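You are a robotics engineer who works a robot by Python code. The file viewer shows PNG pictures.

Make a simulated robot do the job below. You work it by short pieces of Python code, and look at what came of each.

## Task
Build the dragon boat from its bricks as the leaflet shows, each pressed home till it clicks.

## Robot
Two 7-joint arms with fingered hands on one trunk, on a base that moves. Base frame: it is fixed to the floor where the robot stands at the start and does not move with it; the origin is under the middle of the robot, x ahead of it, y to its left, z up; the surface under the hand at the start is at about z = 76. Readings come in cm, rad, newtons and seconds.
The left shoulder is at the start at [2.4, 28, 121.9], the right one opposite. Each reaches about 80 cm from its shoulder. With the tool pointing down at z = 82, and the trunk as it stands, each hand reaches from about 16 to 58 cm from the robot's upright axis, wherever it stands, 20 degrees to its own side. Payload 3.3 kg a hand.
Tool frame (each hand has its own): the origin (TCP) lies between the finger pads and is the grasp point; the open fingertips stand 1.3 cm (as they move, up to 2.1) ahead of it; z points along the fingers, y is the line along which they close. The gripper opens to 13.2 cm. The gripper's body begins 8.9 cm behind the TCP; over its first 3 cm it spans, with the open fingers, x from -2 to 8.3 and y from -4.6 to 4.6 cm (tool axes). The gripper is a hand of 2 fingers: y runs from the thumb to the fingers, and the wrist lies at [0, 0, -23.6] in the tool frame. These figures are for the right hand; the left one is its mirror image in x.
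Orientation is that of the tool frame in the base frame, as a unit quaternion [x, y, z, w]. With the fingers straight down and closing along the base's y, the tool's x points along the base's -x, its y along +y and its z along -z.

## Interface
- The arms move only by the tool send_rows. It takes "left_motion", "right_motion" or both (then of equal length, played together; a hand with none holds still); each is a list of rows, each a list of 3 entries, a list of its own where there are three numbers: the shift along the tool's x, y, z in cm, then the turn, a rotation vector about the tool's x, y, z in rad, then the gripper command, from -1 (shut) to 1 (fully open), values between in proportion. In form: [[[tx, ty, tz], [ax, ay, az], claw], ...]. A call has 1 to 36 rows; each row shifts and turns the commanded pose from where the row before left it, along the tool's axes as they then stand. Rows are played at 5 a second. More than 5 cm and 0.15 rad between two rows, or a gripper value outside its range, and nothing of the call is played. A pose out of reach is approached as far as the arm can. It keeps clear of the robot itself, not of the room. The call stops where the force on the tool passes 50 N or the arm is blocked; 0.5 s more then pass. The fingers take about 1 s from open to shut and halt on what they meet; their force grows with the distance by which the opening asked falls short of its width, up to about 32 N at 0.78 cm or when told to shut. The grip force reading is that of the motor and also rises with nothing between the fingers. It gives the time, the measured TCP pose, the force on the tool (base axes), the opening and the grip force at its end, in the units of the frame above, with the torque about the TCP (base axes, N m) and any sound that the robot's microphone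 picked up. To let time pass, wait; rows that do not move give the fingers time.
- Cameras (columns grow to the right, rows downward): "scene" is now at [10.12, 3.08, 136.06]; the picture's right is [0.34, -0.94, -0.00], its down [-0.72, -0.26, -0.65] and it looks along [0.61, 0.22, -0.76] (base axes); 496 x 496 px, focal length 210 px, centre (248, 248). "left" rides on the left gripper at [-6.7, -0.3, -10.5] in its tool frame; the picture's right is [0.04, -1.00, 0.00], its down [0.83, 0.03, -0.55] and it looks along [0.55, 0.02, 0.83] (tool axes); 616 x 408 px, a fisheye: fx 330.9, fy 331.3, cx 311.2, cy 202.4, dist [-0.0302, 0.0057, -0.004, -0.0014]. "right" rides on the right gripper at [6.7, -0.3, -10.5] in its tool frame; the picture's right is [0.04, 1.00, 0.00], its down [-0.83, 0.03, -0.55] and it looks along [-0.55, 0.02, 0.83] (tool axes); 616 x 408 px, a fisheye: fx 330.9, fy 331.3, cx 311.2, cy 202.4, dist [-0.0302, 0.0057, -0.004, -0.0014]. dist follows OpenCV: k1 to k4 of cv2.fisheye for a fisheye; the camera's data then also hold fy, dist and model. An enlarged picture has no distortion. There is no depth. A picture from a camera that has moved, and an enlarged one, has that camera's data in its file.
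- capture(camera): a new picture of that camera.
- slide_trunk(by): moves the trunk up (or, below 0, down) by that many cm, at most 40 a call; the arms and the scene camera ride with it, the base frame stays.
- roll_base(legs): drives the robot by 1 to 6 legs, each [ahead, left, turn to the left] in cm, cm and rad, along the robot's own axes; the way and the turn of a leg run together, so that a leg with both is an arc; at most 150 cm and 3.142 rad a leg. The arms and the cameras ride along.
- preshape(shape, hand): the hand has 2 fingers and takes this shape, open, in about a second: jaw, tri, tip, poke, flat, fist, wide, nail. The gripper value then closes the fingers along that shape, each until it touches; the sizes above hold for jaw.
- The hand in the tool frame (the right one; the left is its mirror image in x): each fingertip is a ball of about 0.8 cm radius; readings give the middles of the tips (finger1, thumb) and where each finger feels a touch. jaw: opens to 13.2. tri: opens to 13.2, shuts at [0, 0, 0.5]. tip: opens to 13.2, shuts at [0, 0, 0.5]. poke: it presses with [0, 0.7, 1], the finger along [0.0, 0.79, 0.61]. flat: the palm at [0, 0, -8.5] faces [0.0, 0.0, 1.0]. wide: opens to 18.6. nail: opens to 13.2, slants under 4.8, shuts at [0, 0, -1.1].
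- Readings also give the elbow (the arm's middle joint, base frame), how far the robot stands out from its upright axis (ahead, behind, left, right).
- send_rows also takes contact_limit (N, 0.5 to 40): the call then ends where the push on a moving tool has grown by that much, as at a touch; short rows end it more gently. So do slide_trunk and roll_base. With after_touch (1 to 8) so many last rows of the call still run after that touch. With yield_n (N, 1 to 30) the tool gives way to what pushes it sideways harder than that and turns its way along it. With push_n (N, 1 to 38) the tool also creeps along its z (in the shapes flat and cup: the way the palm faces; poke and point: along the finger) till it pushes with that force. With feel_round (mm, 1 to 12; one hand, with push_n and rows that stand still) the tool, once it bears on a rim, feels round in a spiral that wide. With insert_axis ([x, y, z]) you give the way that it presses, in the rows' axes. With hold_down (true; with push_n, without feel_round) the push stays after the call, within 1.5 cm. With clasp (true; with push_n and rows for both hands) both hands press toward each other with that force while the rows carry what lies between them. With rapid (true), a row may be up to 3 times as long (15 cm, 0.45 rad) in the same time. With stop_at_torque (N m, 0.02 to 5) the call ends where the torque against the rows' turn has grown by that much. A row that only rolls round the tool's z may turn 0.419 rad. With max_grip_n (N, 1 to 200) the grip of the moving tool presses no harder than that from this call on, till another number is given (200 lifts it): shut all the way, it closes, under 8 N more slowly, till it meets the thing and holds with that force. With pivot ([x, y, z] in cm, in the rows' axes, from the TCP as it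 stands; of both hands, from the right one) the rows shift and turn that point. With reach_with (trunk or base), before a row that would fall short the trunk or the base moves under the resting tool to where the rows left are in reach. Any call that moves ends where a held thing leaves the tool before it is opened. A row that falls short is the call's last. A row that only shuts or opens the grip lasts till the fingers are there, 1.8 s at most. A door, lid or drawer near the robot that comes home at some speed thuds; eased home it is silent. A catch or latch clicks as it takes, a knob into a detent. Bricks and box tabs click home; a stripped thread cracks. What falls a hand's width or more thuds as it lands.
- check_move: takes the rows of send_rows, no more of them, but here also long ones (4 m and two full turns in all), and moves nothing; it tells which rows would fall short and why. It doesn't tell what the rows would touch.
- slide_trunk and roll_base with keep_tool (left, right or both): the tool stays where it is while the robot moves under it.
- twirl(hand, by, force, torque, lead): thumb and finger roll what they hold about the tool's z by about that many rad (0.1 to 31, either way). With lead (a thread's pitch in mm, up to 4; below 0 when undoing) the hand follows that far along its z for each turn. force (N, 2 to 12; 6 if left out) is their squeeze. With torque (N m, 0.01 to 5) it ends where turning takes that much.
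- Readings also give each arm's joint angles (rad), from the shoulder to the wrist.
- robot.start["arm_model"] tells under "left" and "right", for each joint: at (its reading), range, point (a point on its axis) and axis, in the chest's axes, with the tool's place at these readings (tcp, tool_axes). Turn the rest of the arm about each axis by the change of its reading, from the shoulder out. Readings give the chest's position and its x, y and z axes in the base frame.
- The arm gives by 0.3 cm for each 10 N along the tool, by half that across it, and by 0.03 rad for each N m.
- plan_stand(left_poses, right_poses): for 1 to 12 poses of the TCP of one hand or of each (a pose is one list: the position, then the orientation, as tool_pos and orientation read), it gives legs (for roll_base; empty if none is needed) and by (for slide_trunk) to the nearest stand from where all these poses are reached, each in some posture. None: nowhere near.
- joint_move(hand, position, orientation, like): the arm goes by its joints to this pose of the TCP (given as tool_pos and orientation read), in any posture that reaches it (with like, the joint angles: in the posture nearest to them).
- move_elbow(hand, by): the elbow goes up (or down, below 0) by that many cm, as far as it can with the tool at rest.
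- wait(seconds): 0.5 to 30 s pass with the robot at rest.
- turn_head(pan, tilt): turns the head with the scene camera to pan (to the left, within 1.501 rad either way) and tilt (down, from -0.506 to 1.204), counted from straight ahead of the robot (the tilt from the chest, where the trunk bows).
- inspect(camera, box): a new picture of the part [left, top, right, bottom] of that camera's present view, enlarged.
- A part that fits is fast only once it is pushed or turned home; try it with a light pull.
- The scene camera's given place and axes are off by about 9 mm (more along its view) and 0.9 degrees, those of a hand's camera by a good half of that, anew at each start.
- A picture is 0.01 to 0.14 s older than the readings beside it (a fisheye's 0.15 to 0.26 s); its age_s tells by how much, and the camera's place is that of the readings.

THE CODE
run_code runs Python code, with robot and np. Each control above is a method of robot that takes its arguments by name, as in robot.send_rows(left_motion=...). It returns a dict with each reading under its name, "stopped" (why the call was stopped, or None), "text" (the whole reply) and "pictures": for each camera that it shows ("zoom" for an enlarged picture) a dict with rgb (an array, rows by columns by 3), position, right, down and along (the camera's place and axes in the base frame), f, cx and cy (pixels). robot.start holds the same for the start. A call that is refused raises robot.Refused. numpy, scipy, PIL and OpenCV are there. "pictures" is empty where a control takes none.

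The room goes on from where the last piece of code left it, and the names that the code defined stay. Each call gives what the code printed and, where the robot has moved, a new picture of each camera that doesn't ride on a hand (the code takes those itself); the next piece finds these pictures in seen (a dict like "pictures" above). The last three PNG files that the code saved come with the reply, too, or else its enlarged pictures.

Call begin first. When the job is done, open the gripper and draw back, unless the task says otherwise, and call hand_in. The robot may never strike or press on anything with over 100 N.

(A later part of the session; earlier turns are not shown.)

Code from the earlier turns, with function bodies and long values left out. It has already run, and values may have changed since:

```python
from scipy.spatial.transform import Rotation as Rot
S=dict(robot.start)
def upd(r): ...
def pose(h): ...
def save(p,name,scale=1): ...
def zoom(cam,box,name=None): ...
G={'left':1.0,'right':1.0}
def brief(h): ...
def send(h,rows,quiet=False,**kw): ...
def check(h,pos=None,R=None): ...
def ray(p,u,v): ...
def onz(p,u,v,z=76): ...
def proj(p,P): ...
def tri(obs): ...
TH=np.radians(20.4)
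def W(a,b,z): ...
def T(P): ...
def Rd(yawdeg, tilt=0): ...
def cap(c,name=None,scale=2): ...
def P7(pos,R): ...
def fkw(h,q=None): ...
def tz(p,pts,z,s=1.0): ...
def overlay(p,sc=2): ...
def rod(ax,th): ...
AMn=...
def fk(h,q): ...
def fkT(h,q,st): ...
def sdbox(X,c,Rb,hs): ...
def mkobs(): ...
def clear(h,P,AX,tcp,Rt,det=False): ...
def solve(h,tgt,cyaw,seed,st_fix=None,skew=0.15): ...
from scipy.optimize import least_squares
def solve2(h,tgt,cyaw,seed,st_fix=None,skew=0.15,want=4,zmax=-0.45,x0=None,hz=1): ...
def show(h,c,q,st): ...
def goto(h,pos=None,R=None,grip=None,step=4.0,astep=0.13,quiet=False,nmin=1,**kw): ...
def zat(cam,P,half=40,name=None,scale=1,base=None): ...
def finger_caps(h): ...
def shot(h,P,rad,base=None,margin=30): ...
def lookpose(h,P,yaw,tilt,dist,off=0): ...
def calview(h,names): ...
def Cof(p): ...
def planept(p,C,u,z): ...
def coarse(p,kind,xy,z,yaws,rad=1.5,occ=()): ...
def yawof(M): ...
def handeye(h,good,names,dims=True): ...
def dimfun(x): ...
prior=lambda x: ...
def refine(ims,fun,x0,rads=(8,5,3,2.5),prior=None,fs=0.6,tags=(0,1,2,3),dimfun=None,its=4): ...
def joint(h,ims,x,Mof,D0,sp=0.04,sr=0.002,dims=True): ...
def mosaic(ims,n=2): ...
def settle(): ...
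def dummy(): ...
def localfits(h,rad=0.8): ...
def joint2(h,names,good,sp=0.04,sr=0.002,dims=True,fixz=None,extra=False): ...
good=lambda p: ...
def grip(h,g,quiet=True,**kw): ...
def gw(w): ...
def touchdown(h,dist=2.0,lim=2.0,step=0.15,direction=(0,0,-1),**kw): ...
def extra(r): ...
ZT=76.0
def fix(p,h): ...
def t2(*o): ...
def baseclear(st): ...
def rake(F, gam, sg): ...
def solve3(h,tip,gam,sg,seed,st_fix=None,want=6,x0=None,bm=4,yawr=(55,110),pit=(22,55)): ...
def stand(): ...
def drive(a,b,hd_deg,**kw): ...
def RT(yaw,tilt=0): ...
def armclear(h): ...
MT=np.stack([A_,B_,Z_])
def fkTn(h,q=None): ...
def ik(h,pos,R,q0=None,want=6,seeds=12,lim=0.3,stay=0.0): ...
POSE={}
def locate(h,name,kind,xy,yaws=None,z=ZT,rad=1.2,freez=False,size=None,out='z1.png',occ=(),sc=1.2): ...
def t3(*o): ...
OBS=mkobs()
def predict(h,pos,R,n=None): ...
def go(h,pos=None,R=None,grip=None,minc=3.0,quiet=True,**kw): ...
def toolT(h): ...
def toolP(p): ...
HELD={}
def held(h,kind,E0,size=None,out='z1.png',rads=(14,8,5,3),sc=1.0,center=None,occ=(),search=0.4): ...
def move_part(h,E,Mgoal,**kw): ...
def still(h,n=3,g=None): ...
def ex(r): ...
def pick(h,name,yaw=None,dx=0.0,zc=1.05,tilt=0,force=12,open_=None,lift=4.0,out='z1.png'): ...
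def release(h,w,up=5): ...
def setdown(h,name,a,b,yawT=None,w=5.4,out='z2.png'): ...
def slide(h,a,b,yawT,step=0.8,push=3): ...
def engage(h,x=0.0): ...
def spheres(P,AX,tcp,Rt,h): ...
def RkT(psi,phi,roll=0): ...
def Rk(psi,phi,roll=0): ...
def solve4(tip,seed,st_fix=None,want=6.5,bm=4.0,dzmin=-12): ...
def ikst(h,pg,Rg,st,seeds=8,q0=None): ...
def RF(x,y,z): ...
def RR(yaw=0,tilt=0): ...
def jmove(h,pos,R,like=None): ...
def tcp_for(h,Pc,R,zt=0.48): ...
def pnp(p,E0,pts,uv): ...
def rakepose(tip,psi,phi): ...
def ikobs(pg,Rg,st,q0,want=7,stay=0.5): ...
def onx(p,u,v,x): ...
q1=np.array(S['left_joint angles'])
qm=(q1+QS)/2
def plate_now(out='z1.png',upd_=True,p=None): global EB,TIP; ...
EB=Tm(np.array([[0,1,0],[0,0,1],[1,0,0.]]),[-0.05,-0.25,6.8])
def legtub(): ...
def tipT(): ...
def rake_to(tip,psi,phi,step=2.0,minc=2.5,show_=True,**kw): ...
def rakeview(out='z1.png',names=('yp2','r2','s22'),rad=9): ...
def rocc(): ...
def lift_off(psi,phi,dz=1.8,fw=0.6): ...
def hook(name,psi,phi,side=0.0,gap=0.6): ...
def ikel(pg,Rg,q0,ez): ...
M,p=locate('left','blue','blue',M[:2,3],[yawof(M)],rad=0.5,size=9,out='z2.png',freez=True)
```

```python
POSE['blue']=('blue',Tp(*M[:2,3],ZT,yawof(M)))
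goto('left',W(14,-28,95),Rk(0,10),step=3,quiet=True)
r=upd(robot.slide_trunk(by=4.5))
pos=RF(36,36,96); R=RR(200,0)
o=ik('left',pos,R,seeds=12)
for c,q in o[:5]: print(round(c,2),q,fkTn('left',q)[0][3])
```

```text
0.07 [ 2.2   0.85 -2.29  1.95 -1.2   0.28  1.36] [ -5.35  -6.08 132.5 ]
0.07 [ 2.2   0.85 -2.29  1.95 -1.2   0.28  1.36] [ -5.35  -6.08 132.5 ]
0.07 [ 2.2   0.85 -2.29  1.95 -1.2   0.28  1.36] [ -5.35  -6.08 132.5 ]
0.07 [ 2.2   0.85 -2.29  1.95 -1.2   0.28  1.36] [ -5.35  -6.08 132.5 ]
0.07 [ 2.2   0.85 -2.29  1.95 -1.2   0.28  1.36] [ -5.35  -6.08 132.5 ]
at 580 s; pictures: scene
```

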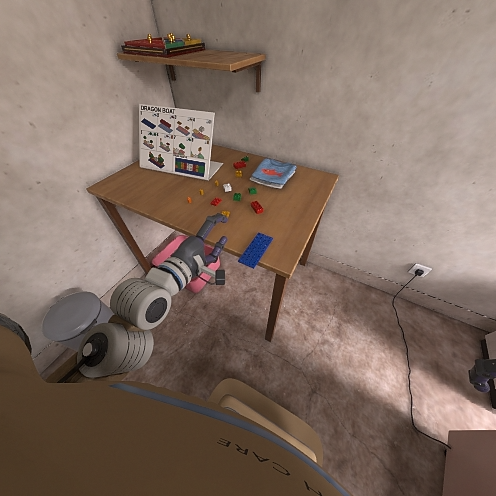

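```python
jmove('left',pos,R,o[0][1])
drive(-12,-24,0); drive(-12,-24,-55); drive(-8,-22,-55); legtub()
upd(robot.turn_head(pan=0.9,tilt=0.95)); print(T(pose('left')[0]),T(pose('right')[0]))
```

```text
[ 10.07 -18.37  96.06] [2.194, 0.866, -2.258, 1.981, -1.23, 0.26, 1.375] [] {}
stand [-11.55 -24.13] -0.2 dz 0.3 None []
stand [-12.57 -23.96] -54.7 dz 0.1 None []
stand [ -7.52 -21.94] -54.8 dz 0.2 None []
leg [33.8 19.2] [36.  22.3] tub [-8.9 52.2] model 7.6 {}
[ 42.5  -30.41  95.98] [ -9.84 -63.07  97.48]
at 594 s; pictures: scene
```

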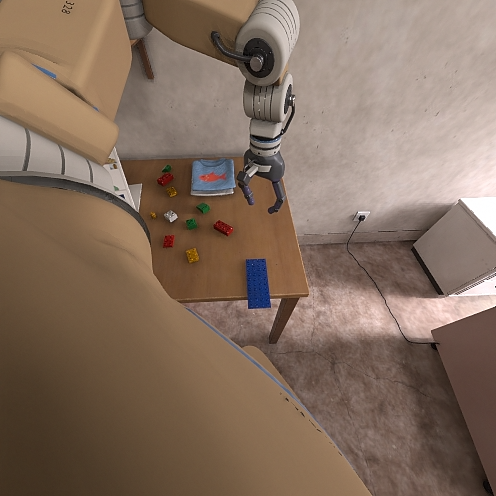

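```python
go('left',W(33,-29,85),RT(180,0),grip=gw(1.45)); settle(); settle(); print(S['left_joint angles'],S['left_fingertips'])
locate('left','blue','blue',POSE['blue'][1][:2,3],[yawof(POSE['blue'][1])],rad=0.5,size=12,out=None)
Eb=engage('left',x=1.6)
slide('left',44,-30,180); settle()
E,M,p=held('left','blue',Eb,size=8,out='z1.png')
```

```text
[1.799, 0.764, -2.178, 2.211, -1.105, -0.143, 2.318] [[-0.02, 1.52, 0.39], [0.06, -1.62, 0.51]]
blue score 2.61 T [ 30.36 -29.    76.03] yawT -0.7 [(0.32, 804, 828)]
[ 32.03 -29.12  78.18] ["stopped in row 7 (left hand): the force on the tool changed by as much as was asked; the commanded pose now lies on the row's line, as far along as the tool got"]
[ 44.09 -29.99  78.06] [-1.6, -0.7, 4.6] ['left_touch: [[0.33, 1.83, 1.2], [0.35, -1.94, 1.24]]'] [1.566, 0.843, -2.154, 1.66, -0.967, -0.066, 1.751]
held blue in tool [-1.7  -0.03  2.09] tilt(world x,y) [ 0.2 -0.8] yawT 0.8 T [ 42.29 -30.01  76.04] [(0.32, 629, 638)]
at 606 s; pictures: scene, z1.png
```

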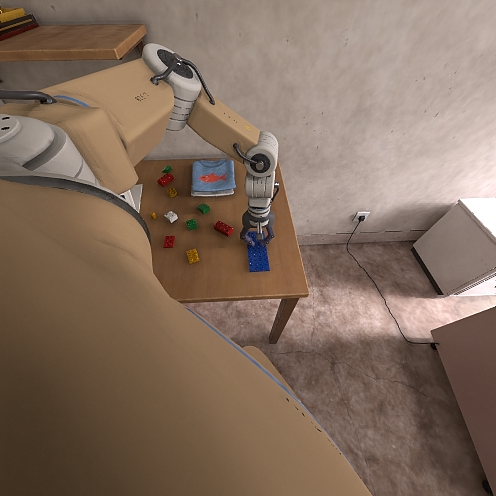

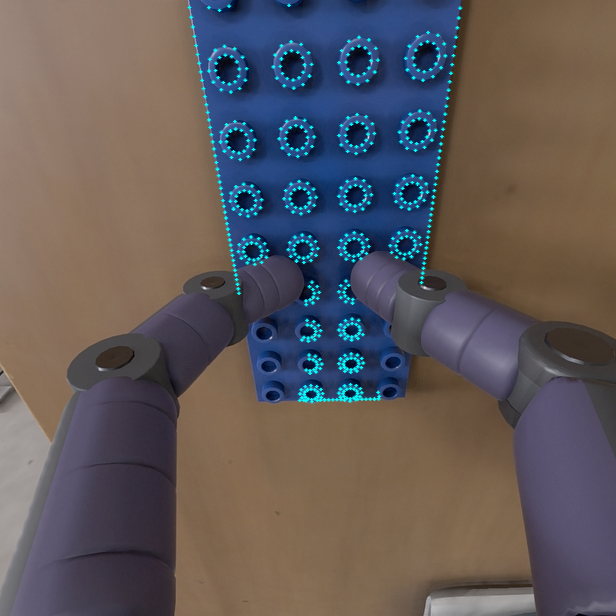

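```python
slide('left',51.5,-30,179.3); settle()
E,M,p=held('left','blue',E,size=8,out=None); POSE['blue']=('blue',Tp(*M[:2,3],ZT,yawof(M)))
go('left',pose('left')[0]+[0,0,1.5],step=0.4); go('left',W(48,-30,85),RT(180,0),step=2,grip=gw(6)); settle(); settle()
locate('left','blue','blue',POSE['blue'][1][:2,3],[yawof(POSE['blue'][1])],rad=0.5,size=12,out=None)
TARGET={'r1':('b24',Tp(-3.2,0,0.64,0)),'r2':('b24',Tp(3.2,0,0.64,0)),'yp2':('p23',Tp(5.6,0,2.56,0)),'yp1':('p23',Tp(-5.6,0,2.56,0)),'wh':('b22',Tp(0,0,2.56,0)),
 's22':('s22',Tp(-6.4,0,3.2,0)),'g22':('b22',Tp(4.8,0,3.2,0)),'or':('rnd',Tp(-7.2,-0.8,5.12,0)),'rp':('p23',Tp(5.6,0,5.12,0)),'s23':('s23',Tp(5.6,0,5.76,0)),'yr1':('rnd',Tp(4,0.8,7.68,0)),'yr2':('rnd',Tp(4,-0.8,7.68,0))}
BUILT=[]
def asm(MB=None,skip=()):
    MB=POSE['blue'][1] if MB is None else MB
    return [('blue',MB)]+[(TARGET[n][0],MB@TARGET[n][1]) for n in BUILT if n not in skip]
go('left',W(50,-20.5,83),RT(232,0)); settle()
locate('left','r1','b24',[55.19,0.53],[1.268],rad=0.6,sc=1); print(S['left_joint angles'])
```

```text
[ 51.51 -30.07  78.08] [-1.8, 0.6, 4.3] ['left_touch: [[0.46, 2.02, 1.0], [0.23, -1.62, 1.39]]'] [1.553, 0.813, -2.176, 1.314, -0.948, 0.129, 1.489]
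held blue in tool [-1.73 -0.08  2.08] tilt(world x,y) [ 0.3 -0.9] yawT 0.6 T [ 49.68 -30.01  76.06] [(0.33, 621, 629)]
blue score 3.31 T [ 49.84 -30.01  76.1 ] yawT 0.7 [(0.33, 1180, 1181)]
r1 score 2.3 T [ 51.87 -18.86  75.97] yawT 51.9 [(0.5, 320, 320)]
[1.604, 1.222, -2.016, 1.716, -1.147, -0.049, 2.347]
at 616 s; pictures: scene, z1.png
```

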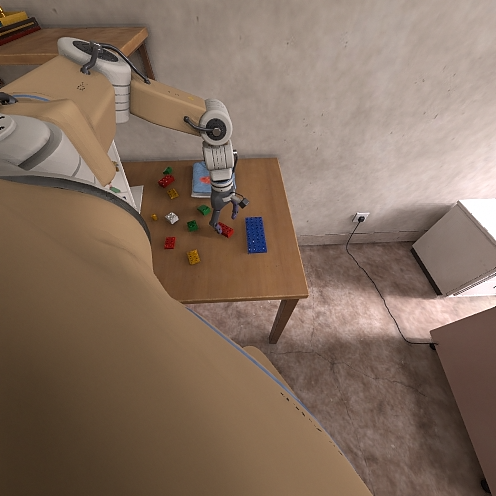

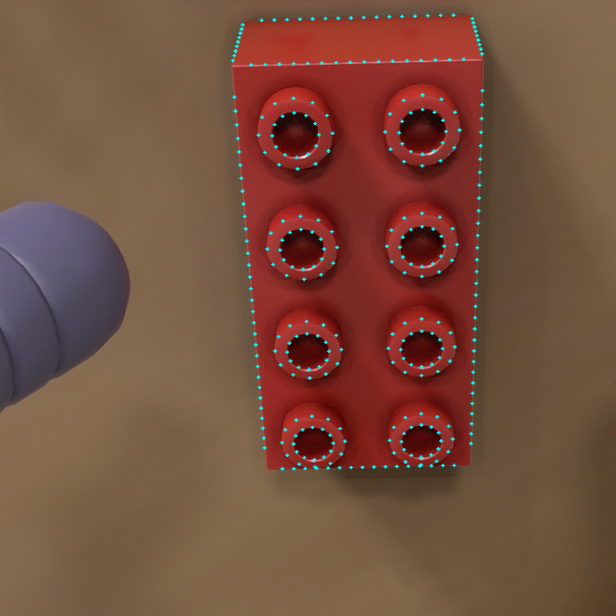

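```python
def relfit(h,name,size=6.0,out='z1.png',sc=1.3,search=0.35,heldpart=True):
    kind,E=HELD[h]; MB=POSE['blue'][1]; Mt=MB@TARGET[name][1]
    p=shot(h,ap(toolT(h)@E,[0,0,0.3]),size,margin=5); Tl=toolP(p); C=Cof(p)
    p['caps']=[(ap(Tl@np.linalg.inv(p['tool']),c),r) for c,r in p['caps']]
    M0=Tl@E
    def pre(parts,occ,c):
        X,Tn,*_=visible(p,C,parts,occ,p['caps']); dep=(c-C[:3,3])@C[:3,2]; k=max(1,len(X)//200)
        sh,s=shift_search(p,C,X[::k],Tn[::k],max(3,int(search*p['f']/dep)),2,2.0); return sh,dep
    sh,dep=pre([(kind,M0)],(),M0[:3,3]); M0=M0.copy(); M0[:3,3]+=C[:3,:2]@sh*dep/p['f']
    x,st1=refine([p],lambda x,p:(C,[(kind,M0@T6(x))],()),np.zeros(6),rads=(9,6,4,3),prior=lambda x:x*np.array([2,2,15,30,10,1e4 if kind=='rnd' else 5]))
    M=M0@T6(x); occ=[(kind,M)]
    c=Mt[:3,3]; sh,dep=pre(asm(MB),occ,c); d=planept(p,C,pin(p,C,c)[0]+sh,c[2])-c; MB0=Tp(d[0],d[1],0,0)@MB
    cl=Tp(*TARGET[name][1][:3,3],0)
    f=lambda x:MB0@cl@T6(x)@np.linalg.inv(cl)
    x,st2=refine([p],lambda x,p:(C,asm(f(x)),occ),np.zeros(6),rads=(7,5,3),prior=lambda x:x*np.array([1,1,20,1500,1500,5]))
    MB1=f(x); Mt=MB1@TARGET[name][1]; rel=np.linalg.inv(Mt)@M
    if kind not in('s22','s23'):
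        n={'b22':4,'rnd':360}.get(kind,2); k=np.round(yawof(rel)/(2*np.pi/n)); Fl=Tp(0,0,0,-k*2*np.pi/n); rel=rel@Fl; M=M@Fl
    HELD[h]=(kind,np.linalg.inv(Tl)@M); POSE['blue']=('blue',Tp(*MB1[:2,3],ZT,yawof(MB1)))
    print(name,'rel xyz',rel[:3,3].round(3),'rot deg',np.degrees(Rot.from_matrix(rel[:3,:3]).as_rotvec()).round(1),'plate T',T(MB1[:3,3]).round(2),round(np.degrees(yawof(MB1)-TH),1),st1,st2)
    if out:
        im=draw(p,C,asm(MB1),occ,p['caps'],sc=sc); im=draw(p,C,occ,(),p['caps'],sc=sc,im=im,col=(255,255,0)); save(im,out)
    return rel,M,Mt,Tl,p
def relmove(h,M,Mgoal,Tl,level=True,**kw):
    # rigid correction that takes the part from M to Mgoal, sent as steps of the commanded pose
    D=np.linalg.inv(Tl)@Mgoal@np.linalg.inv(M)@Tl; t=D[:3,3]; rv=Rot.from_matrix(D[:3,:3]).as_rotvec()
    n=max(1,int(np.ceil(np.linalg.norm(t)/0.6)),int(np.ceil(np.linalg.norm(rv)/0.05)))
    rows=[[list(map(float,Rot.from_rotvec(-rv*i/n).apply(t/n))),list(map(float,rv/n)),G[h]] for i in range(n)]
    r=send(h,rows,quiet=True,**kw); settle(); return r
def align(h,name,gap,its=3,tol=0.04,size=6.0,out='z1.png',pitch=True):
    for i in range(its+1):
        rel,M,Mt,Tl,p=relfit(h,name,size=size,out=out)
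        rv=Rot.from_matrix(rel[:3,:3]).as_rotvec()
        if i==its or (np.hypot(*rel[:2,3])<tol and abs(rel[2,3]-gap)<0.15 and abs(rv[2])<0.008 and np.hypot(*rv[:2])<0.025): break
        relmove(h,M,Mt@Tp(0,0,gap,0),Tl)
    return rel
def carry(h,name,above=2.5,flip=False,via=None):
    kind,E=HELD[h]; Mt=POSE['blue'][1]@TARGET[name][1]@Tp(0,0,0,np.pi*flip); M=toolT(h)@E
    top=max([0.64]+[TARGET[n][1][2,3]+body(TARGET[n][0])[2] for n in BUILT])+0.42+ZT
    zs=max(M[2,3],top+1.8,Mt[2,3]+above)
    if zs>M[2,3]+0.3: go(h,pose(h)[0]+[0,0,zs-M[2,3]],step=2)
    if via is not None: via()
    move_part(h,E,Tp(0,0,zs-Mt[2,3],0)@Mt,step=3,astep=0.12)
    if zs>Mt[2,3]+above+0.2: move_part(h,E,Tp(0,0,above,0)@Mt,step=1.5)
    settle(); print(S[h+'_joint angles'])
pick('left','r1',yaw=np.degrees(yawof(POSE['r1'][1]))+180,zc=1.4,force=20,out=None)
carry('left','r1')
rel=align('left','r1',0.9,size=7)
```

```text
grip 2.85 20.4 ['left_touch: [[-0.04, 1.67, 0.39], [-0.03, -1.36, 0.43]]']
held b24 in tool [0.05 0.19 1.72] tilt(world x,y) [ 0.6 -0.3] yawT 52.0 T [ 52.04 -18.94  80.14] [(0.31, 287, 288)]
[1.621, 0.904, -2.079, 1.63, -1.079, -0.003, 1.684]
r1 rel xyz [-0.02 -0.04  2.53] rot deg [0.1 0.4 0.1] plate T [ 49.82 -29.9   76.06] 0.7 [(0.29, 284, 285)] [(0.37, 593, 598)]
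r1 rel xyz [ 0.03 -0.06  0.96] rot deg [ 0.2 -0.   0.1] plate T [ 49.87 -29.98  75.88] 0.7 [(0.26, 285, 285)] [(0.36, 657, 666)]
r1 rel xyz [ 0.04 -0.04  0.86] rot deg [-0.2  0.  -0.4] plate T [ 49.84 -29.95  75.99] 0.8 [(0.27, 284, 285)] [(0.38, 657, 665)]
r1 rel xyz [-0.02 -0.03  0.84] rot deg [ 0.  -0.2  0.1] plate T [ 49.79 -29.87  76.04] 0.7 [(0.25, 284, 285)] [(0.37, 665, 672)]
at 631 s; pictures: scene, z1.png
```

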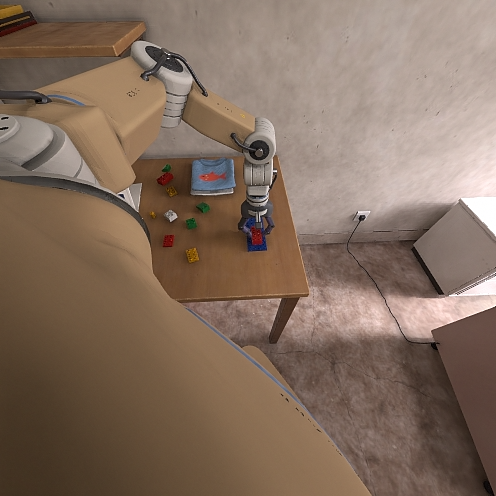

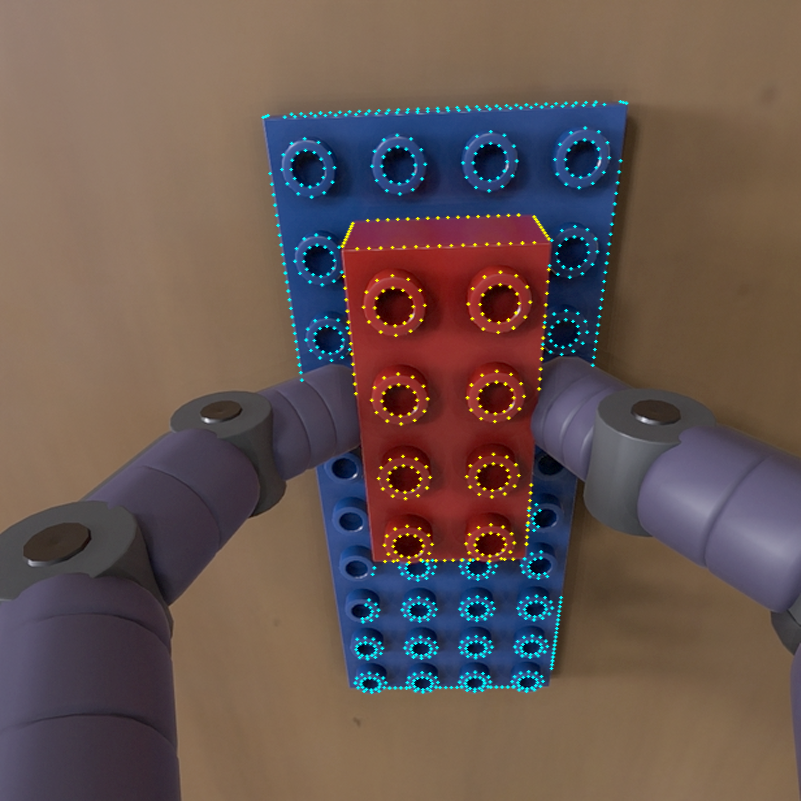

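```python
r=touchdown('left',1.1,lim=3,step=0.1); settle(); print(ex(r),S['left_mean force'])
rel,*_=relfit('left','r1',size=7,out=None)
for f in (8,15):
    r=send('left',still('left',8),quiet=True,push_n=f); print(f,T(pose('left')[0]),S['left_mean force'],S['left_width'],S['left_grip_force'],ex(r))
    rel,*_=relfit('left','r1',size=7)
    if 'click' in r['text']: break
```

```text
['left_touch: [[-0.01, 1.87, 0.37], [-0.04, -1.41, 0.45]]', "stopped in row 8 (left hand): the force on the tool changed by as much as was asked; the commanded pose now lies on the row's line, as far along as the tool got"] [0.21, -0.68, 1.97]
r1 rel xyz [ 0.01 -0.    0.33] rot deg [-0.1 -0.3  0. ] plate T [ 49.65 -29.94  75.89] 0.9 [(0.25, 285, 285)] [(0.36, 672, 684)]
8 [ 46.38 -29.76  78.7 ] [-0.08, -0.11, 6.57] 2.87 19.9 ['left_touch: [[0.02, 1.66, 0.47], [0.0, -1.42, 0.36]]']
r1 rel xyz [ 0.01 -0.    0.32] rot deg [-0.2 -0.1  0. ] plate T [ 49.71 -29.92  76.  ] 0.8 [(0.27, 285, 285)] [(0.41, 677, 685)]
15 [ 46.49 -29.87  78.61] [-1.02, 1.45, 13.2] 2.88 19.9 ['left_touch: [[-0.01, 1.67, 0.4], [-0.1, -1.42, 0.42]]']
r1 rel xyz [ 0.01 -0.    0.28] rot deg [-0.5 -0.2  0.1] plate T [ 49.74 -29.97  76.02] 0.7 [(0.28, 287, 287)] [(0.39, 687, 695)]
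at 637 s; pictures: scene, z1.png
```

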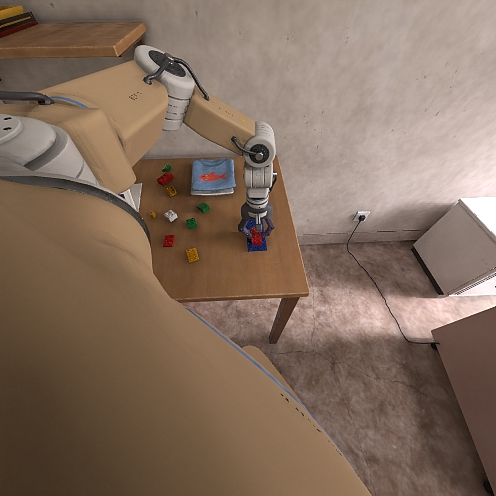

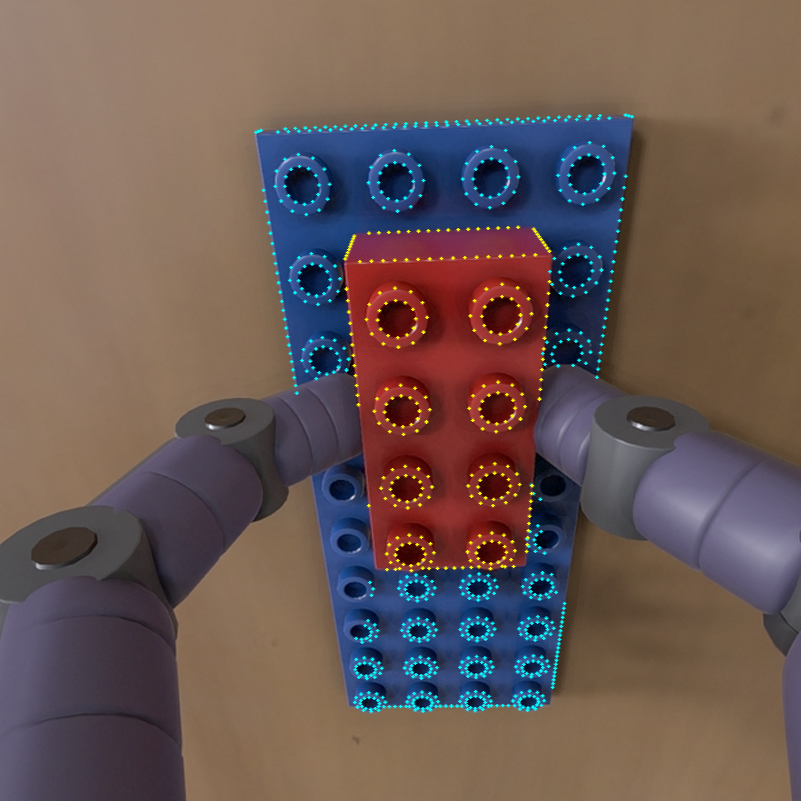

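```python
for f in (22,30):
    r=send('left',still('left',8),quiet=True,push_n=f,max_grip_n=32); print(f,T(pose('left')[0]),S['left_mean force'],S['left_width'],S['left_grip_force'],ex(r))
    rel,*_=relfit('left','r1',size=7); print(HELD['left'][1][:3,3])
    if 'click' in r['text']: break
```

```text
22 [ 46.48 -29.82  78.31] [-1.71, 3.05, 20.07] 3.05 31.3 ['left_touch: [[-0.05, 1.68, 0.44], [-0.03, -1.56, 0.36]]']
r1 rel xyz [ 0.02 -0.    0.22] rot deg [-0.  -0.9  0. ] plate T [ 49.7  -30.    75.99] 0.9 [(0.26, 284, 284)] [(0.41, 671, 680)]
[0.04 0.19 1.44]
30 [ 46.53 -29.82  78.29] [-2.69, 3.15, 28.52] 3.19 32.1 ['left_touch: [[-0.07, 1.87, 0.28], [-0.1, -1.61, 0.49]]']
r1 rel xyz [0.02 0.   0.16] rot deg [ 1.2 -1.3  0. ] plate T [ 49.72 -29.96  75.99] 0.9 [(0.23, 285, 286)] [(0.39, 678, 681)]
[0.05 0.19 1.4 ]
at 641 s; pictures: scene, z1.png
```

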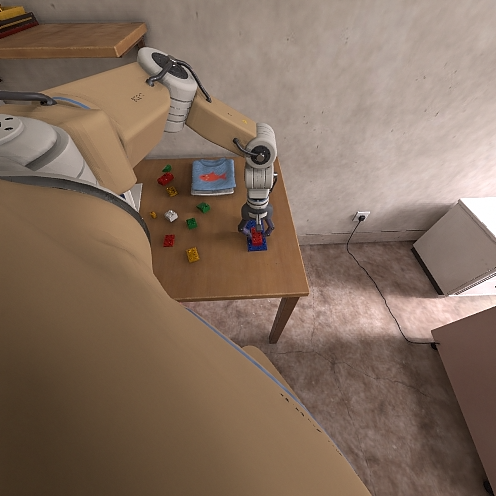

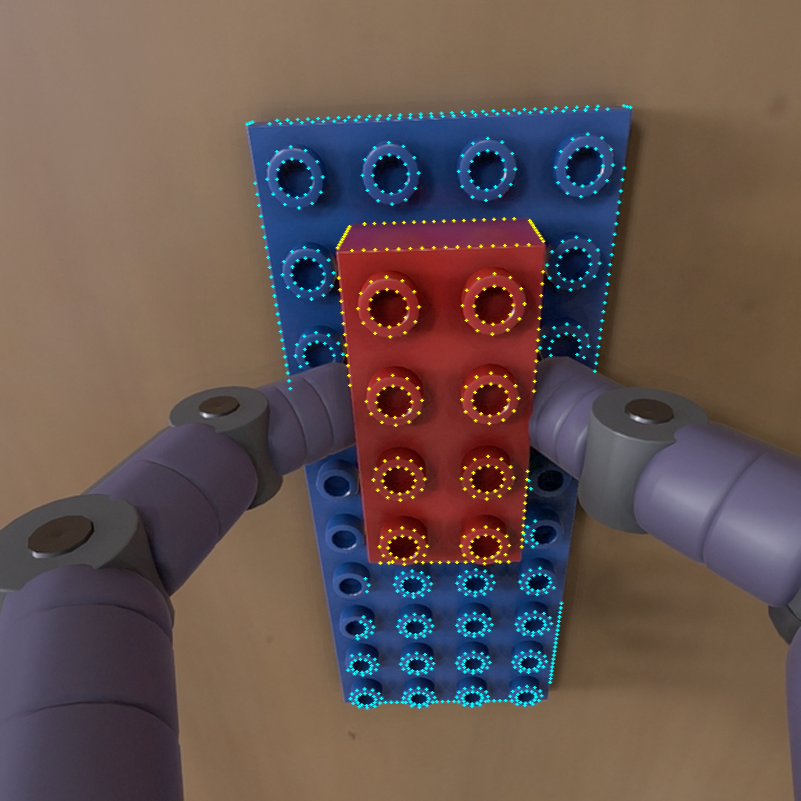

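```python
r=upd(robot.wait(seconds=0.5)); print(S['left_mean force'],T(pose('left')[0]))
r=send('left',still('left',5),quiet=True,push_n=2); print(S['left_mean force'])
grip('left',gw(4.6)); settle(); go('left',pose('left')[0]+[0,0,3],step=1); settle()
def partfit(h,name,size=6,out='z1.png',sc=1.3,z0=0.0,others=True):
    # pose of a placed part against the rest of the build, from one picture
    kind=TARGET[name][0]; MB=POSE['blue'][1]; Mt=MB@TARGET[name][1]
    p=shot(h,ap(Mt,[0,0,0.5]),size,margin=5); C=Cof(p); Tl=toolP(p)
    p['caps']=[(ap(Tl@np.linalg.inv(p['tool']),c),r) for c,r in p['caps']]
    parts=asm(MB,skip=(name,))+[(kind,Mt@Tp(0,0,z0,0))]
    X,Tn,*_=visible(p,C,parts,(),p['caps']); c=Mt[:3,3]; dep=(c-C[:3,3])@C[:3,2]; k=max(1,len(X)//250)
    sh,s=shift_search(p,C,X[::k],Tn[::k],int(0.4*p['f']/dep),2,2.0); d=planept(p,C,pin(p,C,c)[0]+sh,c[2])-c; MB0=Tp(d[0],d[1],0,0)@MB
    cl=Tp(*TARGET[name][1][:3,3],0); f=lambda x:MB0@cl@T6(x[:6])@np.linalg.inv(cl)
    g=lambda x:asm(f(x),skip=(name,))+[(kind,f(x)@TARGET[name][1]@T6(x[6:]))]
    x,st=refine([p],lambda x,p:(C,g(x),()),np.r_[np.zeros(8),z0,0,0,0],rads=(9,6,4,3),prior=lambda x:x*np.array([1,1,20,1000,1000,5,30,30,2,30,30,1e4 if kind=='rnd' else 100]))
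    POSE['blue']=('blue',Tp(*f(x)[:2,3],ZT,yawof(f(x))))
    print(name,'placed: xyz',x[6:9].round(3),'rot',np.degrees(x[9:]).round(1),'plate T',T(f(x)[:3,3]).round(2),round(np.degrees(yawof(f(x))-TH),1),st)
    if out: save(draw(p,C,g(x),(),p['caps'],sc=sc),out)
    return x[6:]
partfit('left','r1',z0=0.15,size=7)
```

```text
[-3.27, 2.67, 29.88] [ 46.53 -29.82  78.29]
[-1.09, -0.12, 7.39]
r1 placed: xyz [ 0.01 -0.    0.17] rot [ 1.2 -1.2  0. ] plate T [ 49.69 -29.88  76.11] 0.7 [(0.32, 1271, 1279)]
at 646 s; pictures: scene, z1.png
```

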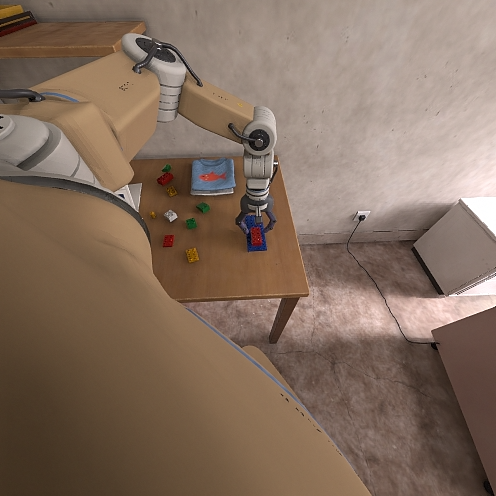

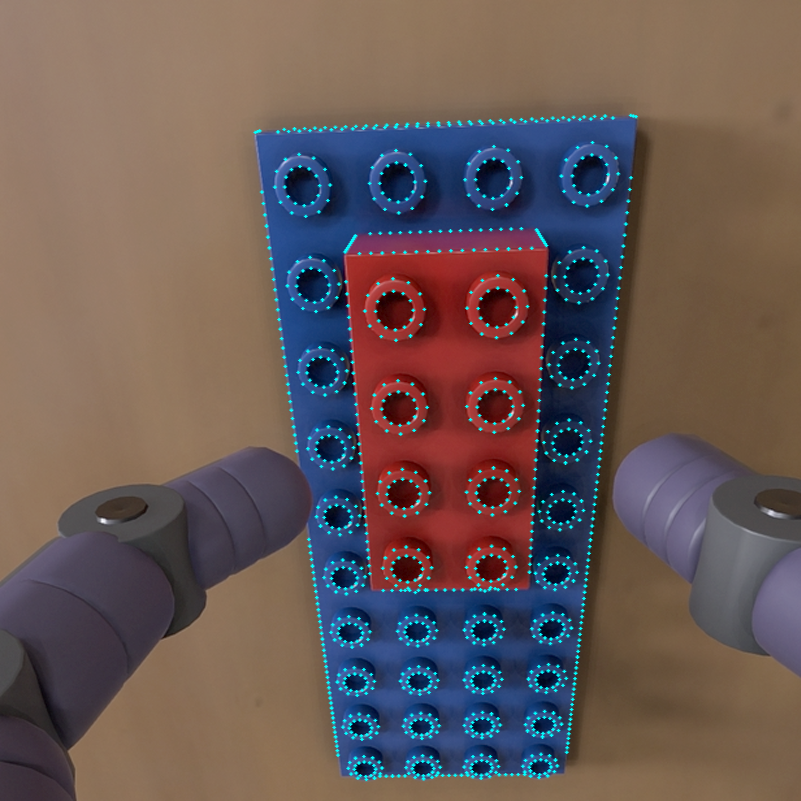

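```python
def unload(h):
    r=send(h,[[[0,0,-0.25],[0,0,0],G[h]]]*int(np.clip(S[h+'_ft_force'][2]*0.03/0.25+1,1,7)),quiet=True); return r
def press_at(h,Ploc,yawloc,opening,forces,approach=1.2,rows=8):
    # Ploc: point on a top face in the plate's frame; tips come down there
    MB=POSE['blue'][1]; R=Rd(np.degrees(yawof(MB))+yawloc,0); Pc=ap(MB,Ploc)+[0,0,0.9]
    go(h,tcp_for(h,Pc+[0,0,max(approach+0.8,pose(h)[0][2]-0.48-Pc[2])],R),R,step=2,grip=gw(opening)); settle()
    go(h,tcp_for(h,Pc+[0,0,approach],R),R,step=1); settle(); go(h,tcp_for(h,Pc+[0,0,0.8],R),R,step=1); settle()
    r=touchdown(h,1.3,lim=3,step=0.12); print('touch at',(pose(h)[0][2]-0.48-Pc[2]).round(2),ex(r)[:1])
    return push(h,forces,rows)
def push(h,forces,rows=8,**kw):
    for f in forces:
        r=send(h,still(h,rows),quiet=True,push_n=f,**kw); print(f,T(pose(h)[0]),S[h+'_mean force'],S[h+'_width'],ex(r))
        if 'click' in r['text']: return True
    return False
ok=press_at('left',[-3.2,0,2.56+0.17],90,1.45,(20,38))
partfit('left','r1',z0=0.08,size=7);
```

```text
touch at 0.14 ['left_touch: [[-0.49, 2.07, 1.09], [-0.48, -1.77, 1.26]]']
20 [ 46.61 -29.93  79.93] [1.66, 2.97, 16.27] 1.27 ['left_touch: [[-0.01, 1.29, 1.45], [-0.02, -1.55, 1.42]]', 'heard: click']
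r1 placed: xyz [ 0.   -0.01  0.04] rot [-0.1 -0.1  0.1] plate T [ 49.83 -29.86  76.13] 0.6 [(0.37, 673, 774)]
at 656 s; pictures: scene, z1.png
```

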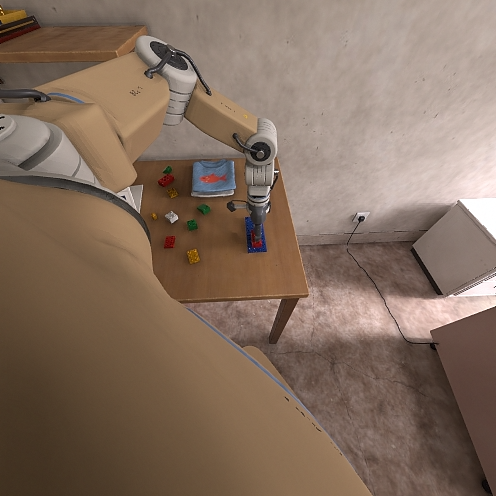

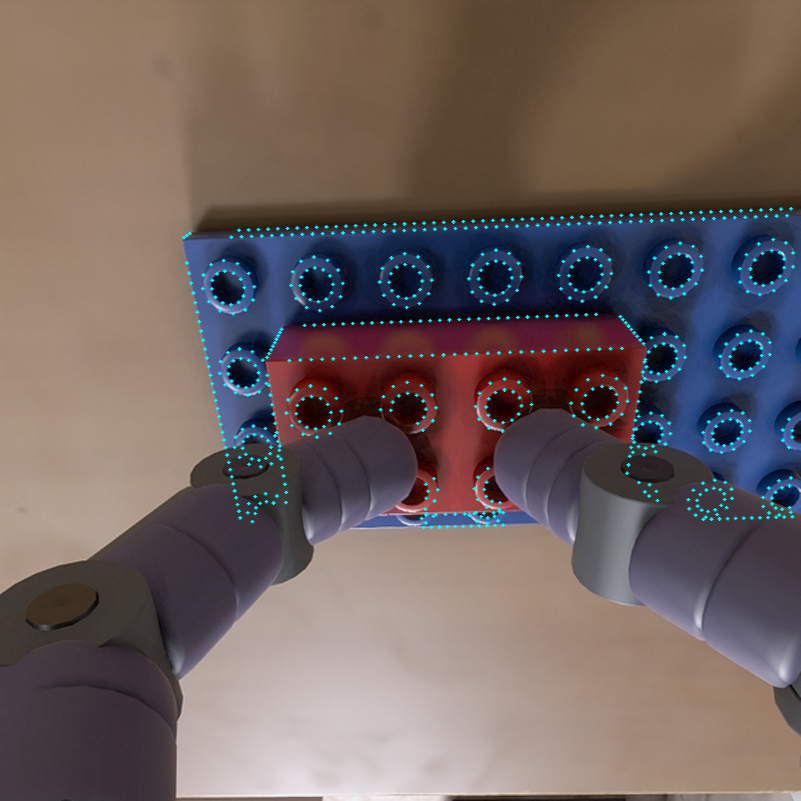

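```python
push('left',(28,),rows=6); unload('left'); go('left',pose('left')[0]+[0,0,4],step=1,grip=gw(1.45)); grip('left',gw(6)); settle()
partfit('left','r1',z0=0.0,size=8,out=None); BUILT.append('r1')
go('left',W(48,-24,86),RT(144,0))
drive(-2,-18,-65); legtub(); print(T(pose('left')[0]),S['left_joint angles'])
drive(8.5,-13.6,-65); legtub(); print(T(pose('left')[0]),S['left_joint angles'])
```

```text
28 [ 46.57 -29.94  79.9 ] [0.71, 4.99, 27.18] 1.39 ['left_touch: [[-0.06, 1.28, 1.42], [-0.04, -1.77, 1.38]]']
r1 placed: xyz [-0.   -0.01  0.01] rot [-0.  -0.2  0.1] plate T [ 49.47 -29.88  75.83] 0.4 [(0.34, 1062, 1104)]
stand [ -2.03 -18.47] -64.9 dz 0.7 None []
leg [30.8 18.4] [32.4 21.8] tub [-17.1  43.4] model 4.6 {}
[ 52.56 -29.33  85.98] [1.698, 1.15, -1.984, 1.798, -1.255, -0.028, 0.958]
stand [  8.45 -12.94] -64.7 dz 0.6 None []
leg [31.3  6.5] [33.   9.9] tub [-16.5  31.6] model 5.2 {'shelf': (3.6, 7), 'brk2': (9.3, 7)}
[ 63.18 -24.32  85.85] [1.698, 1.152, -1.984, 1.798, -1.255, -0.028, 0.956]
at 666 s; pictures: scene, 1087_zoom.png
```

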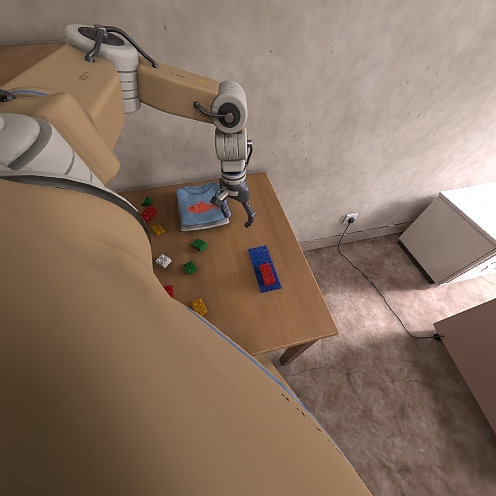

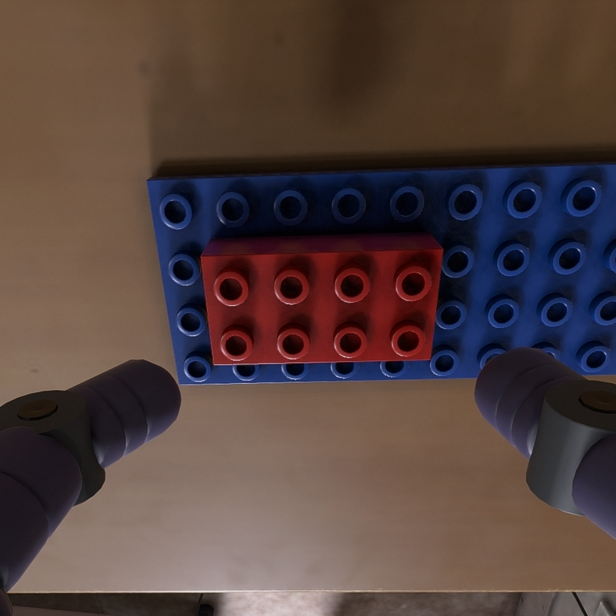

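```python
OBS['shelf']=(np.array([85.5,34,121.8]),np.eye(3),np.array([16,31,1.5])); OBS['toy']=(np.array([86,43,129]),np.eye(3),np.array([15.5,22,6]))
print(armclear('left'),fkTn('left')[0][3])
go('left',W(60,-26,83),minc=3); print(armclear('left'))
r=upd(robot.move_elbow(hand='left',by=-4)); print(S['left_joint angles'],armclear('left'),fkTn('left')[0][3])
```

```text
{'shelf': (3.6, 7), 'brk2': (9.3, 7)} [ 64.02  -5.11 122.85]
{'shelf': (6.1, 7)}
[1.288, 1.082, -1.517, 1.784, -1.391, -0.183, 1.005] {'shelf': (6.0, 5)} [ 63.36  -6.83 117.93]
at 669 s; pictures: scene
```

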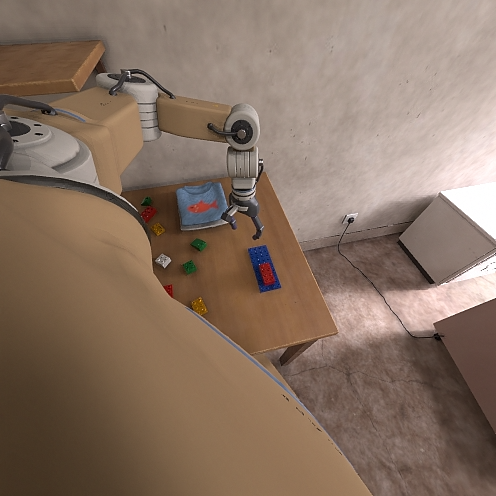

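```python
def ikS(pg,Rg,st,q0,want=7):
    rng=AMn['left']['rng']
    c0=np.array([st[0],st[1],121.86+st[3]+16])+3*np.array([np.cos(st[2]),np.sin(st[2]),0])
    def res(q):
        F=fkT('left',q,st); hd=min(np.linalg.norm(F[0][1]*(1-t)+F[0][3]*t-c0) for t in (0.4,0.7,1.0))
        return np.r_[(F[2]-pg)*5,Rot.from_matrix(F[3]@Rg.T).as_rotvec()*150,np.minimum(np.minimum(q-rng[:,0],rng[:,1]-q)-0.25,0)*8,np.minimum(clear('left',*F)[:18]-want,0)*0.5,min(hd-26,0)*0.5,(q-q0)*0.05]
    r=least_squares(res,np.clip(q0,rng[:,0]+0.03,rng[:,1]-0.03),bounds=(rng[:,0]+0.02,rng[:,1]-0.02),max_nfev=60); return r.cost,r.x
for dz in (-12,-4):
    st=stand(); st[3]=dz; print('dz',dz)
    for nm,pg,yws in [('r2',[81.1,6.4,81],(144,-36)),('s22',[88.8,7.5,79],(75,255)),('yp2',[73.4,2.6,80],(30,210)),('site',[53,-30,83],(0,180))]:
        for yw in yws:
            best=min([ikS(np.array(pg),MT@RT(yw,0).as_matrix(),st,np.array([1.9,0.8,1.8,1.2,1.0,0.0,j7])) for j7 in (-2,0,2)],key=lambda o:o[0]); c,q=best; F=fkT('left',q,st)
            print(' ',nm,yw,round(c,1),q,F[0][3].round(0),{k:v[0] for k,v in clear('left',*F,det=True).items() if v[0]<7 and k not in('table','shirt')})
```

```text
dz -12
  r2 144 15.8 [1.82 0.97 1.62 0.98 1.45 0.24 1.69] [ 64.  -5. 113.] {'leaf': 3.5, 'shelf': 3.7, 'brk2': 1.9}
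  r2 -36 15.8 [ 1.82  0.97  1.62  0.98  1.45  0.24 -1.45] [ 64.  -5. 113.] {'leaf': 5.7, 'shelf': 3.7, 'brk2': 1.9}
  s22 75 4.0 [ 2.1   1.3   2.55  0.55  0.25  1.14 -0.24] [ 64.   3. 111.] {'leaf': 4.7, 'shelf': 5.3, 'brk2': 6.0}
  s22 255 0.0 [ 0.6   1.11  0.9   0.53  0.26 -1.72 -0.67] [ 63.   2. 102.] {'leaf': 6.9, 'brk': 6.6}
  yp2 30 3.0 [ 1.88  0.65  1.67  1.67  1.27  0.2  -0.69] [ 62. -13. 116.] {'shelf': 4.7, 'brk2': 3.3}
  yp2 210 3.0 [1.88 0.65 1.68 1.68 1.26 0.2  2.45] [ 62. -13. 116.] {'shelf': 4.7, 'brk2': 3.3}
  site 0 2.1 [ 2.28 -0.37  2.44  2.09  0.78  0.3  -0.42] [ 37. -28. 126.] {}
  site 180 2.1 [ 2.28 -0.37  2.44  2.09  0.78  0.3   2.72] [ 37. -28. 126.] {}
dz -4
  r2 144 1.6 [ 0.18  0.7   1.15  1.22  0.32 -1.94 -2.62] [56.  2. 98.] {'leaf': 3.4}
  r2 -36 19.6 [ 1.35  0.98  1.81  0.79  1.45 -0.07 -1.28] [ 64.  -4. 114.] {'leaf': 6.1, 'shelf': 3.3, 'brk2': 1.8}
  s22 75 121.7 [1.75 1.25 2.55 0.68 0.63 0.78 0.09] [ 64.   2. 117.] {'leaf': 3.5, 'shelf': 1.0, 'brk2': 2.3}
  s22 255 4.1 [ 0.58  1.12  0.97  0.23  0.04 -1.4  -0.49] [ 63.   2. 110.] {'leaf': 6.1, 'shelf': 6.9}
  yp2 30 3.5 [ 1.55  0.68  1.88  1.54  1.29 -0.02 -0.57] [ 62. -13. 116.] {'shelf': 4.7, 'brk2': 3.7}
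  yp2 210 3.5 [ 1.55  0.68  1.88  1.54  1.29 -0.02  2.57] [ 62. -13. 116.] {'shelf': 4.7, 'brk2': 3.7}
  site 0 2.0 [ 2.01 -0.37  2.44  2.01  0.78  0.09 -0.37] [ 38. -31. 127.] {}
  site 180 2.0 [ 2.02 -0.36  2.44  2.01  0.78  0.09  2.77] [ 38. -31. 127.] {}
at 669 s; pictures: none, as the robot has not moved
```

```python
go('left',W(60,-26,90),minc=3)
drive(-4,-18.8,-65); legtub()
go('left',W(48,-30,98),minc=3)
r=upd(robot.slide_trunk(by=-8)); print(stand(),T(pose('left')[0]),armclear('left'))
stA=np.array([8.7,-13.3,np.radians(-65),-8]); q=np.array([1.3,0.3,1.3,1.4,1.2,0.3,0.8])
for pg,yw,tl in [([68,-12,88],54,45),([79,3.5,82],54,45),([81.1,6.4,77.6],54,45),([88.6,6.7,77.6],75,45),([52,-20,77.6],54,45),([61,-20,77.6],60,45)]:
    c,qq=ikS(np.array(pg),MT@RT(yw,tl).as_matrix(),stA,q); F=fkT('left',qq,stA); print(pg,round(c,1),qq,F[0][3].round(0),{k:v for k,v in clear('left',*F,det=True).items() if v[0]<7})
    if pg[0]==68: qS=qq
F=fkTn('left',qS); print(F[2],F[0][3])
```

```text
stand [ -3.69 -19.08] -64.8 dz 0.7 None []
leg [30.9 20.1] [32.6 23.6] tub [-16.9  45.2] model 4.8 {}
[ -3.65 -19.06  -1.13  -7.12] [ 47.75 -29.92  90.11] {}
[68, -12, 88] 16.7 [ 1.08 -0.38  0.99  1.98  1.45  0.15  0.59] [ 38. -30. 102.] {}
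[79, 3.5, 82] 0.0 [ 1.04  0.05  1.42  1.8   1.09 -0.23  0.48] [ 50. -24.  99.] {'shirt': (5.4, 21)}
[81.1, 6.4, 77.6] 0.4 [ 0.95  0.14  1.53  1.62  0.97 -0.27  0.62] [ 51. -21.  97.] {'table': (3.8, 22), 'shirt': (3.4, 18)}
[88.6, 6.7, 77.6] 0.5 [1.23 0.75 1.88 0.5  0.96 0.63 1.06] [ 63. -11. 106.] {'table': (3.8, 21), 'shirt': (3.2, 18)}
[52, -20, 77.6] 1270.7 [ 1.28 -0.38  1.89  0.78  1.45  0.96  1.91] [ 39. -31. 104.] {'table': (-0.5, 21)}
[61, -20, 77.6] 237.9 [ 1.15 -0.38  1.36  1.19  1.45  0.42  1.48] [ 39. -30. 103.] {'table': (2.3, 21), 'shirt': (4.3, 21)}
[ 56.02 -16.93  88.41] [ 25.41 -35.64 101.97]
at 674 s; pictures: scene
```

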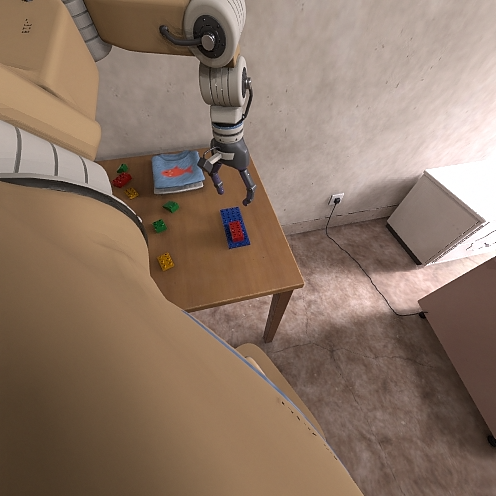

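```python
for pg,yw,tl in [([74,-6,85],35,45),([64.5,-20,77.6],0,45),([64.5,-20,77.6],-20,45),([57,-20,77.6],-20,45),([57,-20,77.6],-40,45),([64,-29,77.6],-20,45),([64,-29,83],-20,45)]:
    c,qq=ikS(np.array(pg),MT@RT(yw,tl).as_matrix(),stA,np.array([1.0,0,1.2,1.9,1.1,-0.3,0.5])); F=fkT('left',qq,stA); print(pg,yw,round(c,1),qq,F[0][3].round(0),{k:v for k,v in clear('left',*F,det=True).items() if v[0]<7})
    if pg[0]==74: qS=qq
F=fkTn('left',qS); print(F[2],F[0][3])
```

```text
[74, -6, 85] 35 0.5 [ 0.96 -0.27  1.17  2.17  1.25 -0.36  0.18] [ 41. -27.  98.] {}
[64.5, -20, 77.6] 0 8.0 [ 0.1  -0.38  0.27  2.24  1.45 -0.68  0.56] [ 28. -12.  87.] {'table': (3.4, 22)}
[64.5, -20, 77.6] -20 4.2 [-0.04 -0.38  0.41  2.38  1.11 -1.06  0.51] [27. -9. 86.] {'table': (3.7, 21)}
[57, -20, 77.6] -20 62.1 [ 1.4  -0.1   2.55  2.49  1.45 -1.69 -1.92] [ 46. -30. 106.] {'table': (2.6, 22)}
[57, -20, 77.6] -40 134.5 [-0.01 -0.38  0.5   2.49  1.45 -1.42 -0.16] [27. -9. 86.] {'table': (3.3, 22)}
[64, -29, 77.6] -20 2.8 [ 0.15 -0.38  0.22  2.15  1.3  -0.84  0.48] [ 29. -14.  87.] {'table': (3.7, 22)}
[64, -29, 83] -20 70.6 [ 0.24 -0.38  0.21  2.25  1.45 -0.83  0.26] [ 30. -16.  88.] {'table': (5.4, 6)}
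[ 61.08 -11.15  85.49] [ 28.03 -33.03  98.29]
at 674 s; pictures: none, as the robot has not moved
```

```python
st=stand(); q=np.array([1.1,0.2,1.3,1.6,1.1,0.0,0.5])
for pg,yw,tl in [([58,-14,90],30,45),([79,3.5,82],54,45),([81.1,6.4,77.6],54,45),([81.1,6.4,77.6],54,50),([53,-20,77.6],20,45),([53,-20,77.6],0,45)]:
    c,qq=ikS(np.array(pg),MT@RT(yw,tl).as_matrix(),st,q); F=fkT('left',qq,st); print(pg,round(c,1),qq,F[0][3].round(0),{k:v for k,v in clear('left',*F,det=True).items() if v[0]<7})
    if pg[0]==58: qS=qq
q0=np.array(S['left_joint angles'])
for t in np.linspace(0,1,7):
    F=fkTn('left',q0*(1-t)+qS*t); print(F[2].round(0),F[0][3].round(0),{k:v[0] for k,v in clear('left',*F,det=True).items()})
```

```text
[58, -14, 90] 2.8 [ 1.05 -0.38  1.05  2.39  1.35 -0.28 -0.09] [ 26. -35. 102.] {}
[79, 3.5, 82] 0.0 [ 1.1   0.54  1.52  1.07  0.95 -0.07  0.68] [ 47. -21. 104.] {'shirt': (5.4, 21)}
[81.1, 6.4, 77.6] 0.4 [ 0.96  0.72  1.57  0.68  0.88 -0.03  0.91] [ 49. -15. 103.] {'table': (3.8, 21), 'shirt': (3.4, 18)}
[81.1, 6.4, 77.6] 1.2 [ 0.91  0.64  1.55  0.74  0.83 -0.    0.96] [ 48. -16. 101.] {'table': (3.5, 21), 'shirt': (2.6, 18)}
[53, -20, 77.6] 40.0 [ 0.18 -0.38  0.43  2.13  1.45 -0.54  0.78] [ 17. -20.  88.] {'table': (2.6, 22)}
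[53, -20, 77.6] 325.2 [ 0.85 -0.38  1.4   2.45  1.45 -1.08 -0.58] [ 24. -32.  96.] {'table': (5.9, 22)}
[ 48. -30.  90.] [ 51. -10. 122.] {}
[ 28. -51. 104.] [ 49. -17. 124.] {}
[  4. -48. 127.] [ 47. -24. 122.] {}
[  5. -27. 152.] [ 43. -30. 118.] {}
[ 36. -11. 157.] [ 38. -34. 113.] {}
[ 64. -10. 129.] [ 32. -36. 107.] {}
[ 58. -14.  90.] [ 25. -35. 101.] {}
at 674 s; pictures: none, as the robot has not moved
```

```python
c,qS=ikS(np.array([66,-8,90]),MT@RT(40,45).as_matrix(),stand(),np.array([1.1,0,1.2,2.0,1.2,-0.2,0.3])); print(c,qS)
drive(-18,-25.5,-65)
F=fkTn('left',qS); jmove('left',MT.T@F[2],Rot.from_matrix(MT.T@F[3]),qS)
drive(-3,-18.5,-65); legtub(); print(T(pose('left')[0]))
go('left',W(77.5,1.5,84),RT(54,45),grip=gw(8.4)); settle(); settle(); print(S['left_joint angles'],armclear('left'))
locate('left','r2','b24',POSE['r2'][1][:2,3],[yawof(POSE['r2'][1])],rad=0.8,size=8,sc=1);
```

```text
8.59747447528765e-05 [ 1.17 -0.06  1.24  2.05  1.22 -0.27  0.07]
stand [-18.33 -25.61] -64.8 dz -7.0 None []
[ 50.75 -14.41  89.75] [1.201, -0.072, 1.265, 2.08, 1.19, -0.267, 0.04] [] {}
stand [ -2.95 -17.96] -64.6 dz -7.1 None []
leg [31.7 18.9] [33.3 22.3] tub [-16.1  44.1] model 5.6 {}
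[66.18 -7.15 89.91]
[1.171, 0.415, 1.468, 1.278, 1.0, -0.094, 0.574] {'shirt': (7.2, 21)}
r2 score 2.87 T [81.3   6.33 75.96] yawT 144.3 [(0.32, 326, 335)]
at 687 s; pictures: scene, z1.png
```

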